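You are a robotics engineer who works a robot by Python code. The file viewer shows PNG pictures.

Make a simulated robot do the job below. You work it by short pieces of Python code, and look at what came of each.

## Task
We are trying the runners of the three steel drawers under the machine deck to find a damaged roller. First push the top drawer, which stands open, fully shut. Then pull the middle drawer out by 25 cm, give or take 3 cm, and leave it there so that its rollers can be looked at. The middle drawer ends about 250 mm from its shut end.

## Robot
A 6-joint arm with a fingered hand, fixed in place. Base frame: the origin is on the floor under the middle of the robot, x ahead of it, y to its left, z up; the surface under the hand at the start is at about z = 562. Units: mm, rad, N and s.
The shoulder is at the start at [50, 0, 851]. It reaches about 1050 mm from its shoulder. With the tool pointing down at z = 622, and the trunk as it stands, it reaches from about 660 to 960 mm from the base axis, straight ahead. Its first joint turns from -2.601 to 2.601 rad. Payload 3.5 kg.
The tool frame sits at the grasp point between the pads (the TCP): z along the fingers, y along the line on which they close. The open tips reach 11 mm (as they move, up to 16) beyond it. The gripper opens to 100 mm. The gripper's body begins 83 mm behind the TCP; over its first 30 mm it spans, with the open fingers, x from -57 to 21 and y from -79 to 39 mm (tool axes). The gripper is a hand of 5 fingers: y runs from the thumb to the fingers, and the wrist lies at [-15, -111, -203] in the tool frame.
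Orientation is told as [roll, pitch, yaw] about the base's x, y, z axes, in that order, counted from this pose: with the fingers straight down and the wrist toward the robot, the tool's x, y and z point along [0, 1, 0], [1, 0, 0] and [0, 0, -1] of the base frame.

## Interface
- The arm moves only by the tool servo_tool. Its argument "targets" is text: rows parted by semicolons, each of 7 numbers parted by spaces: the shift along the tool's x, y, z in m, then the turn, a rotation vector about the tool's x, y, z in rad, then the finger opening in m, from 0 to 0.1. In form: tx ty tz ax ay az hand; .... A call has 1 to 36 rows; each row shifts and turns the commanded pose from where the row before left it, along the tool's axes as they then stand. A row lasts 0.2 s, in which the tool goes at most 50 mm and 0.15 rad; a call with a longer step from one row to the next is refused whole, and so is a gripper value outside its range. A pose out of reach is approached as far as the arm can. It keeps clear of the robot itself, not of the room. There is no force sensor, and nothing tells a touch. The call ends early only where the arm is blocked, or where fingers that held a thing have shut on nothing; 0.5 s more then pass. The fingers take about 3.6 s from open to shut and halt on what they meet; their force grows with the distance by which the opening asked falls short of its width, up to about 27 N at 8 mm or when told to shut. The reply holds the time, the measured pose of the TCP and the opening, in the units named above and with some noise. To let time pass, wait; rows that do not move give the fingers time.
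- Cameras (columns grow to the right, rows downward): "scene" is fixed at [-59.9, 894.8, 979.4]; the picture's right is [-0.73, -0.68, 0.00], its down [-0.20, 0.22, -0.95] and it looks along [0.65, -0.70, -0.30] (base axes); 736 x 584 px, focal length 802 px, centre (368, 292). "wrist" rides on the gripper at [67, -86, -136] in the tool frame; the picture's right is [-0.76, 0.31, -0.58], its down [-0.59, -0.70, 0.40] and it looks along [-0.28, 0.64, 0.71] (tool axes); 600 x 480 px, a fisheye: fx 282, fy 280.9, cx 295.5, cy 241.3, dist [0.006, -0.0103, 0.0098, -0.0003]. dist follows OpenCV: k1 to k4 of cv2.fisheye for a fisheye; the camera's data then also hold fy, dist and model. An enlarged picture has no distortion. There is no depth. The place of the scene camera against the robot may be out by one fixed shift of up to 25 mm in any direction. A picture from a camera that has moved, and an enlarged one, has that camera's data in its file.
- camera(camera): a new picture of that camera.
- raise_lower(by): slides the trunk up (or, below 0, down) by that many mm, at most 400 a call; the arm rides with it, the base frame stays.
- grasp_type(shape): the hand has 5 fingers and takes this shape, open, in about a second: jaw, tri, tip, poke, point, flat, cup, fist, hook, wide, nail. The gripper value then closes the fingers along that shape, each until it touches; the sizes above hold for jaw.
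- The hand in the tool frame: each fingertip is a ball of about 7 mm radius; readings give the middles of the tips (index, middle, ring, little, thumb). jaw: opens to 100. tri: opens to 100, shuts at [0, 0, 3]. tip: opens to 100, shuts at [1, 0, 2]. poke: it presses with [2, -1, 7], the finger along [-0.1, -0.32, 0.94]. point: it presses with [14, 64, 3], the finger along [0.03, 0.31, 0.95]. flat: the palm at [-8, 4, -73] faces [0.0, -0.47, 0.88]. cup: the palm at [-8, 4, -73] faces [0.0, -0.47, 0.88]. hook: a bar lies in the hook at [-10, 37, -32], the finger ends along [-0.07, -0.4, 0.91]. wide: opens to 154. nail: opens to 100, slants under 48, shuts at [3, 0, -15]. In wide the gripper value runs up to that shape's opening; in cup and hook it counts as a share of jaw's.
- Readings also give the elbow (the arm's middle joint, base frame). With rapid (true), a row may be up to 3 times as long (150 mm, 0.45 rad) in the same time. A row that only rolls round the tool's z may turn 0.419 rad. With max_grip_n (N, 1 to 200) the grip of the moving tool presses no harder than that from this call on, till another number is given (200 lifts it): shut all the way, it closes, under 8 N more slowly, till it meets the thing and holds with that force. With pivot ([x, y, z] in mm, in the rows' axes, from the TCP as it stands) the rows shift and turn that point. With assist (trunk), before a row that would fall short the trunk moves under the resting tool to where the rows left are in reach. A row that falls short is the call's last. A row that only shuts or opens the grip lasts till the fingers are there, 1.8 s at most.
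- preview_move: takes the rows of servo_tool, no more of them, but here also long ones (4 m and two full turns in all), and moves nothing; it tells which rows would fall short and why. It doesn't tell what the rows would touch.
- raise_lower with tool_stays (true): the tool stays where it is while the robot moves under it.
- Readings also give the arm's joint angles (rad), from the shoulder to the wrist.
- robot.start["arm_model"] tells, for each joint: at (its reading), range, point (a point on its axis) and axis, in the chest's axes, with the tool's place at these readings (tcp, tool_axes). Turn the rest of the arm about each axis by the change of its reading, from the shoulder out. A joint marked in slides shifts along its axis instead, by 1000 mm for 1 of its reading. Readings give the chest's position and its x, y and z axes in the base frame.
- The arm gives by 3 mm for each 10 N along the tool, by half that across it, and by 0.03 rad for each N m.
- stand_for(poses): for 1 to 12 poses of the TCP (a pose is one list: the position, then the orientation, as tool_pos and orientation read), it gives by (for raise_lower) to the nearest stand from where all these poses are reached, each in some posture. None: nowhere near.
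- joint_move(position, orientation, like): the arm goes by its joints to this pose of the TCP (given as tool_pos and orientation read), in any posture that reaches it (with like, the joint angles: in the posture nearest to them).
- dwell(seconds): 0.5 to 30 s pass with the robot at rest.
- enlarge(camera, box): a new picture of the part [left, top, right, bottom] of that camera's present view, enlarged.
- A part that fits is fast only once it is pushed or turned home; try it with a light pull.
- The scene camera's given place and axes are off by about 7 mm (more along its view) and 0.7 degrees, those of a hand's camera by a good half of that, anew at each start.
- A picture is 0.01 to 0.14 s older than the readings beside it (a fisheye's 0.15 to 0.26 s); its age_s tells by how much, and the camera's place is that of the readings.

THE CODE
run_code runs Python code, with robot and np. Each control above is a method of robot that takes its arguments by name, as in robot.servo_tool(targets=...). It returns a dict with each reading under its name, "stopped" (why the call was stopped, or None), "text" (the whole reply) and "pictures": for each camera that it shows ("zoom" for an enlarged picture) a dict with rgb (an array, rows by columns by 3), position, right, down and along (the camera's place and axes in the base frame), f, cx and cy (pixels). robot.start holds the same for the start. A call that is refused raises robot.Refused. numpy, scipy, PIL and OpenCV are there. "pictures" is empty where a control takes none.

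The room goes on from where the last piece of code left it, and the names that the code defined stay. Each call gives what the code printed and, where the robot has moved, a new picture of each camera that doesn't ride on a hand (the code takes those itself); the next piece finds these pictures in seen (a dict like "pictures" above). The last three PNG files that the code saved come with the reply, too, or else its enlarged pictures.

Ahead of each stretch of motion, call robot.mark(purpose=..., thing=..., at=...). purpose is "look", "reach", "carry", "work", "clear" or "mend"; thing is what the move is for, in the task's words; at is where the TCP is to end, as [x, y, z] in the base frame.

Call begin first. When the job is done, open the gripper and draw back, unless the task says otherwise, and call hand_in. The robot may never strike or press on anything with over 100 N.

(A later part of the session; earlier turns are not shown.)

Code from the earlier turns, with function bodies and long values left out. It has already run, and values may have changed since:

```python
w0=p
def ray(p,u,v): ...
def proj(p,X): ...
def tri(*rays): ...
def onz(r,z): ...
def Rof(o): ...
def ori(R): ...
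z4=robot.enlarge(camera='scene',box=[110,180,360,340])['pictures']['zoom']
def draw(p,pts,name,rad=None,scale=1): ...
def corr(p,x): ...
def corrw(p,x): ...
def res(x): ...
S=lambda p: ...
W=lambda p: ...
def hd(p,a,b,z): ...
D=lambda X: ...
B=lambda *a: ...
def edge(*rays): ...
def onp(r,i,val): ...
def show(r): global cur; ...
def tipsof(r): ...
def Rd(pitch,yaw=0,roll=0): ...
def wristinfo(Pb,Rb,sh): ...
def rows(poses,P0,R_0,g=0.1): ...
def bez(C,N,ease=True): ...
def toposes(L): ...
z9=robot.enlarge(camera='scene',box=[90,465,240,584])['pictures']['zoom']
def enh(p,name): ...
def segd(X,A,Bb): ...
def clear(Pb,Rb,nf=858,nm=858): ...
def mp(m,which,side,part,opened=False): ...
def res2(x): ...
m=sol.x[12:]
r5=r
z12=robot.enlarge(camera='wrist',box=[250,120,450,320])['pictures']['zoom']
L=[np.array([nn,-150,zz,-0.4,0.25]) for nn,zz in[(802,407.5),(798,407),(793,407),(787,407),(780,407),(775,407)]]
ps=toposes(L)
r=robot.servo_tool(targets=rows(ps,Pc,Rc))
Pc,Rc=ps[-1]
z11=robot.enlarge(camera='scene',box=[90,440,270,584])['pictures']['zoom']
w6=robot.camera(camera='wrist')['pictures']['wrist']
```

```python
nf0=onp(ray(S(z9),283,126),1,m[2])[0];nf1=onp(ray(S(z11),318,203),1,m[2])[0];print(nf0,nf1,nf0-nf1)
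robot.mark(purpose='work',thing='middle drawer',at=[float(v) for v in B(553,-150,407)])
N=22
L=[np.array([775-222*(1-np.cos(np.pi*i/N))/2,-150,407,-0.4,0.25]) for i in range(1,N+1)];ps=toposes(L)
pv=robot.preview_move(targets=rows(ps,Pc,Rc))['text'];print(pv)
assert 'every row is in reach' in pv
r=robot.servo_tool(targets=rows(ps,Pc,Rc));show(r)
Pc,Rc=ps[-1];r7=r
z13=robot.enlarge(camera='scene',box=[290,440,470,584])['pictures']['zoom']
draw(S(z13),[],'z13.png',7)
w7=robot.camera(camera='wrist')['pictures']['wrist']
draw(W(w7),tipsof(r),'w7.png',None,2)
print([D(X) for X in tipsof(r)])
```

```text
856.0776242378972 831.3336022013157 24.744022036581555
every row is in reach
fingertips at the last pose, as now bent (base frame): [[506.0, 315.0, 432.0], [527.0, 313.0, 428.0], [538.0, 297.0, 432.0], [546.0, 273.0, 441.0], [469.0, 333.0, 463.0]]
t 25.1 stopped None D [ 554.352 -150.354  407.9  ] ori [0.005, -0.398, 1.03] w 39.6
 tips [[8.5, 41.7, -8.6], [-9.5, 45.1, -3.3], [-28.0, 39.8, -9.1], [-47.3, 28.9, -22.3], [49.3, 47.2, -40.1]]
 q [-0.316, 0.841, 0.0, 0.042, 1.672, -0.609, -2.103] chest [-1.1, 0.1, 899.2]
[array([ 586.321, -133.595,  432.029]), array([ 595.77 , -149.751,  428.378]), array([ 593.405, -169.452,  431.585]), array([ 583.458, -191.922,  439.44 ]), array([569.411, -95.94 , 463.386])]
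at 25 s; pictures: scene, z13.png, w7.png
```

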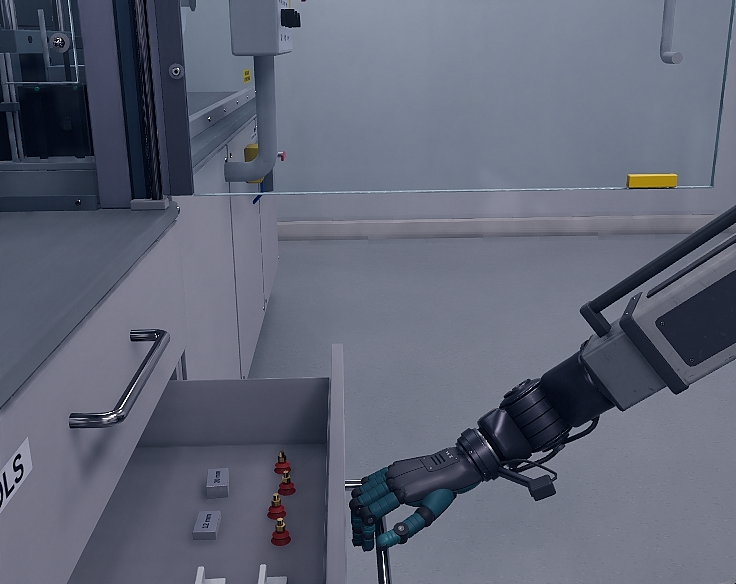

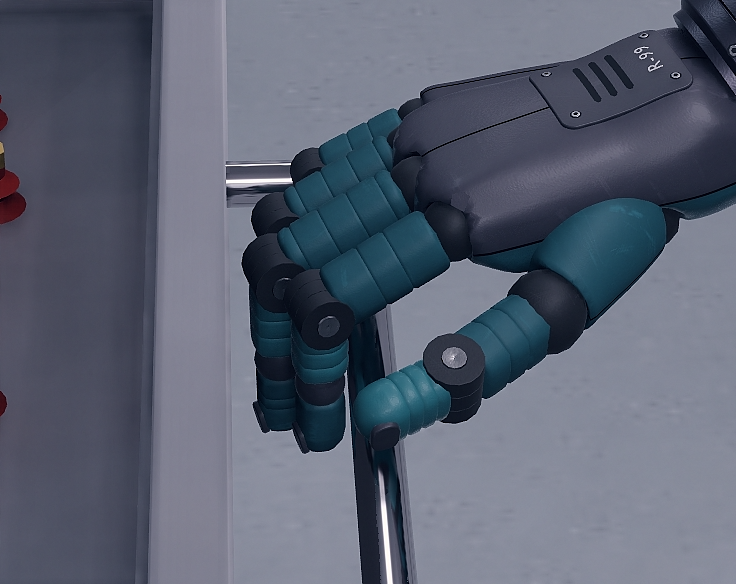

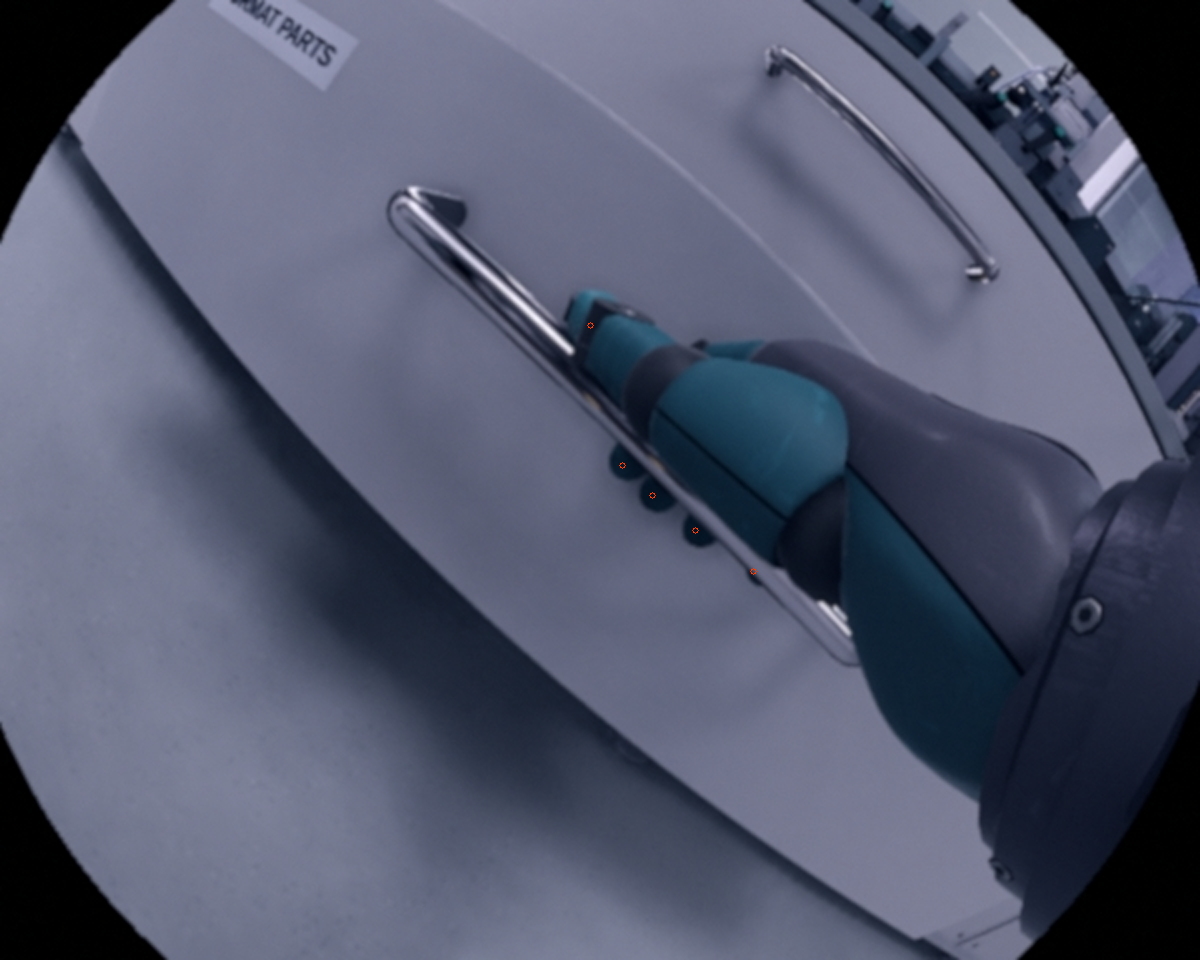

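```python
nf2=onp(ray(S(z13),226,184),2,520)[0];print('out by',nf0-nf2)
def edge_n(*rays):
    rr=[]
    for o,d in rays:
        o=D(o);d=D(d);o[0]=0;d[0]=0;rr.append((o,d/np.linalg.norm(d)))
    return tri(*rr)[0]
door=edge_n(ray(S(z4),600,96),ray(W(w0),890/2,770/2));print('glass door lower edge',door)
L=[np.array([555.5,-150,411,-0.4,0.25]),np.array([556,-150,423,-0.4,0.25]),np.array([556,-150,440,-0.4,0.25])]
C=np.array([[556,-150,440,-0.4,0.25],[556,-155,475,-0.4,0.25],[520,-290,520,-0.4,0.25],[505,-345,620,-0.4,0.25]])
for u in(0.14,0.28,0.42,0.56,0.70,0.82,0.92,0.98,1.0):
    L.append((1-u)**3*C[0]+3*u*(1-u)**2*C[1]+3*u*u*(1-u)*C[2]+u**3*C[3])
ps=toposes(L)
for v,p in zip(L,ps):print(v[:3],wristinfo(*p,899.2))
pv=robot.preview_move(targets=rows(ps,Pc,Rc))['text'];print(pv)
assert 'every row is in reach' in pv and door[1]<-530 and abs(nf0-nf2-250)<12
robot.mark(purpose='clear',thing='middle drawer handle',at=[float(v) for v in ps[-1][0]])
r=robot.servo_tool(targets=rows(ps,Pc,Rc));show(r)
Pc,Rc=ps[-1]
z14=robot.enlarge(camera='scene',box=[290,440,470,584])['pictures']['zoom'];draw(S(z14),[],'z14.png')
z15=robot.enlarge(camera='scene',box=[50,310,400,584])['pictures']['zoom'];draw(S(z15),[],'z15.png')
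w8=robot.camera(camera='wrist')['pictures']['wrist'];draw(W(w8),[],'w8.png',None,2)
```

```text
out by 246.15142943554872
glass door lower edge [   0.    -520.423  765.63 ]
[ 555.5 -150.   411. ] (520, np.float64(-41.5), np.float64(34.6))
[ 556. -150.  423.] (512, np.float64(-40.5), np.float64(34.5))
[ 556. -150.  440.] (501, np.float64(-39.0), np.float64(34.5))
[ 554.04  -159.168  455.411] (494, np.float64(-37.4), np.float64(35.5))
[ 548.784 -180.166  472.74 ] (488, np.float64(-35.4), np.float64(38.0))
[ 541.172 -209.538  492.726] (485, np.float64(-32.8), np.float64(41.7))
[ 532.141 -243.825  516.111] (484, np.float64(-29.6), np.float64(46.2))
[ 522.631 -279.57   543.635] (486, np.float64(-25.8), np.float64(51.1))
[ 514.809 -308.749  571.084] (489, np.float64(-22.1), np.float64(55.2))
[ 508.974 -330.372  597.033] (492, np.float64(-18.8), np.float64(58.6))
[ 505.925 -341.606  614.066] (493, np.float64(-16.7), np.float64(60.5))
[ 505. -345.  620.] (493, np.float64(-15.9), np.float64(61.1))
every row is in reach
fingertips at the last pose, as now bent (base frame): [[611.0, 146.0, 645.0], [631.0, 141.0, 641.0], [642.0, 125.0, 644.0], [652.0, 102.0, 653.0], [573.0, 161.0, 676.0]]
Traceback (most recent call last):
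  File "code22", line 16, in <module>
    assert 'every row is in reach' in pv and door[1]<-530 and abs(nf0-nf2-250)<12
           ^^^^^^^^^^^^^^^^^^^^^^^^^^^^^^^^^^^^^^^^^^^^^^^^^^^^^^^^^^^^^^^^^^^^^^
AssertionError
at 25 s; pictures: scene
```

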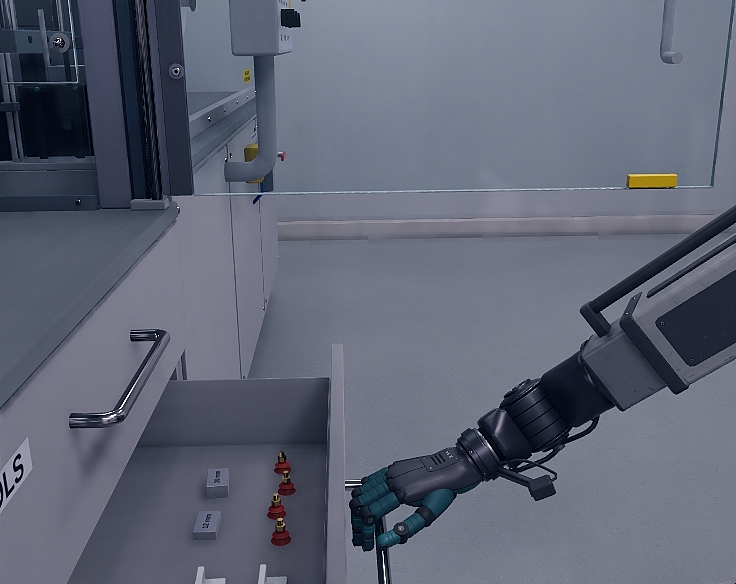

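```python
L=[np.array([*v,-0.4,0.25]) for v in[(555.5,-150,411),(556,-150,423),(556,-150,440),(551,-163,456),(538,-192,465),(530,-207,468)]]
ps=toposes(L)
for v,p in zip(L,ps):print(v[:3],wristinfo(*p,899.2))
pv=robot.preview_move(targets=rows(ps,Pc,Rc))['text'];print(pv)
assert 'every row is in reach' in pv
robot.mark(purpose='clear',thing='middle drawer handle',at=[float(v) for v in B(530,-207,628)])
r=robot.servo_tool(targets=rows(ps,Pc,Rc));show(r)
assert r['stopped'] is None
r=robot.raise_lower(by=160);show(r)
z14=robot.enlarge(camera='scene',box=[290,440,470,584])['pictures']['zoom'];draw(S(z14),[],'z14.png')
z15=robot.enlarge(camera='scene',box=[50,310,400,584])['pictures']['zoom'];draw(S(z15),[],'z15.png')
w8=robot.camera(camera='wrist')['pictures']['wrist'];draw(W(w8),[],'w8.png',None,2)
```

```text
[ 555.5 -150.   411. ] (520, np.float64(-41.5), np.float64(34.6))
[ 556. -150.  423.] (512, np.float64(-40.5), np.float64(34.5))
[ 556. -150.  440.] (501, np.float64(-39.0), np.float64(34.5))
[ 551. -163.  456.] (493, np.float64(-37.4), np.float64(36.0))
[ 538. -192.  465.] (490, np.float64(-36.3), np.float64(39.8))
[ 530. -207.  468.] (490, np.float64(-35.9), np.float64(41.8))
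every row is in reach
fingertips at the last pose, as now bent (base frame): [[532.0, 261.0, 493.0], [551.0, 257.0, 489.0], [562.0, 241.0, 492.0], [572.0, 218.0, 501.0], [493.0, 276.0, 524.0]]
t 27.4 stopped None D [ 530.972 -205.549  468.7  ] ori [0.002, -0.402, 1.027] w 39.6
 tips [[8.5, 41.7, -8.6], [-9.5, 45.1, -3.3], [-28.0, 39.8, -9.1], [-47.3, 28.9, -22.3], [49.3, 47.2, -40.1]]
 q [-0.164, 0.944, 0.0, 0.009, 1.456, -0.726, -1.946] chest [-1.2, -0.1, 899.2]
t 30.0 stopped None D [ 530.549 -206.257  628.9  ] ori [0.002, -0.402, 1.027] w 39.6
 tips [[8.5, 41.7, -8.6], [-9.5, 45.1, -3.3], [-28.0, 39.8, -9.1], [-47.3, 28.9, -22.3], [49.3, 47.2, -40.1]]
 q [-0.162, 0.942, 0.0, 0.01, 1.459, -0.728, -1.95] chest [-1.1, 0.6, 1059.4]
at 30 s; pictures: scene, z14.png, z15.png, w8.png
```

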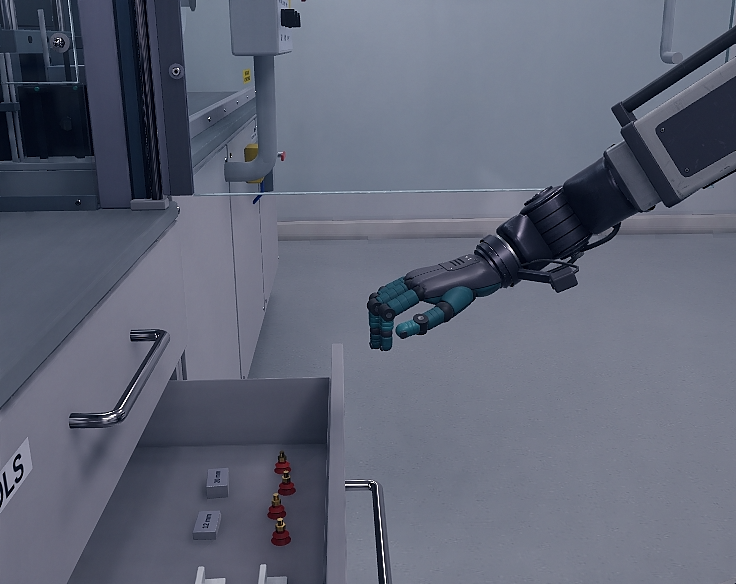

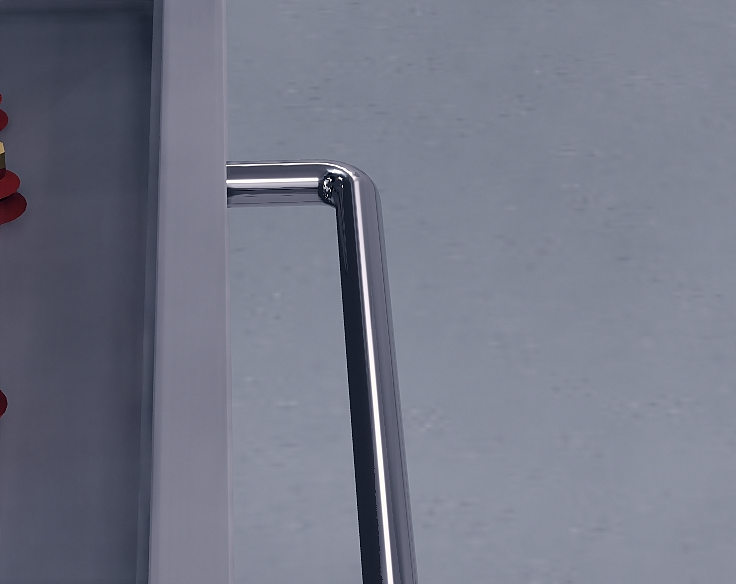

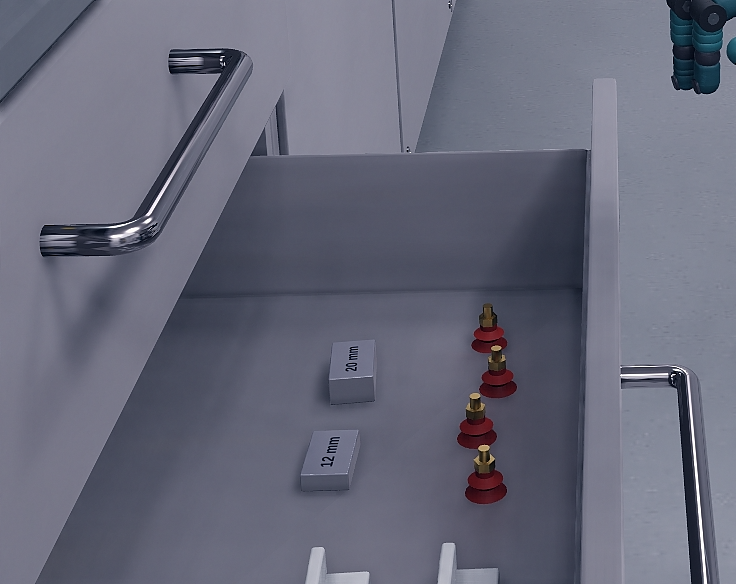

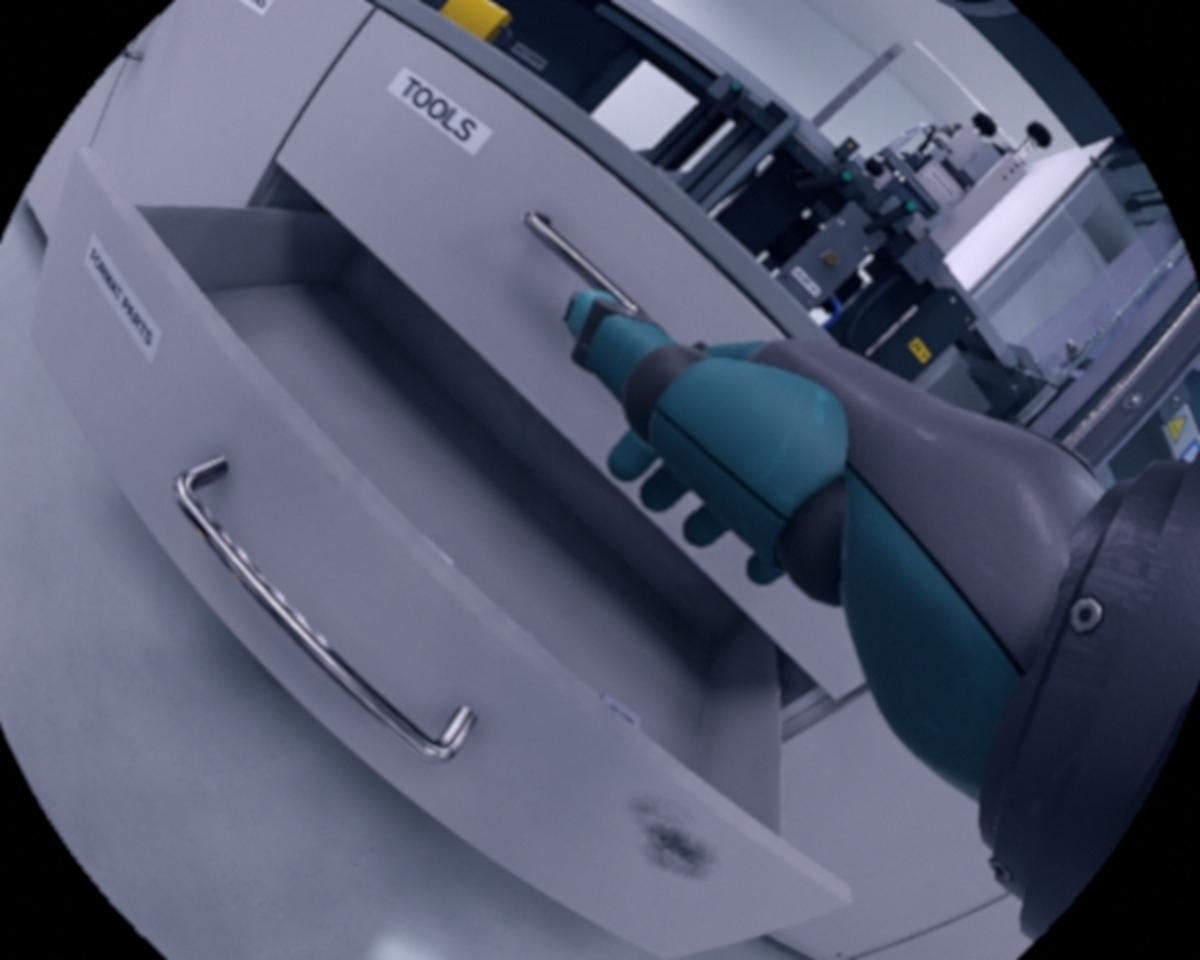

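Request:
hand_in()

```text
Handed in.
```

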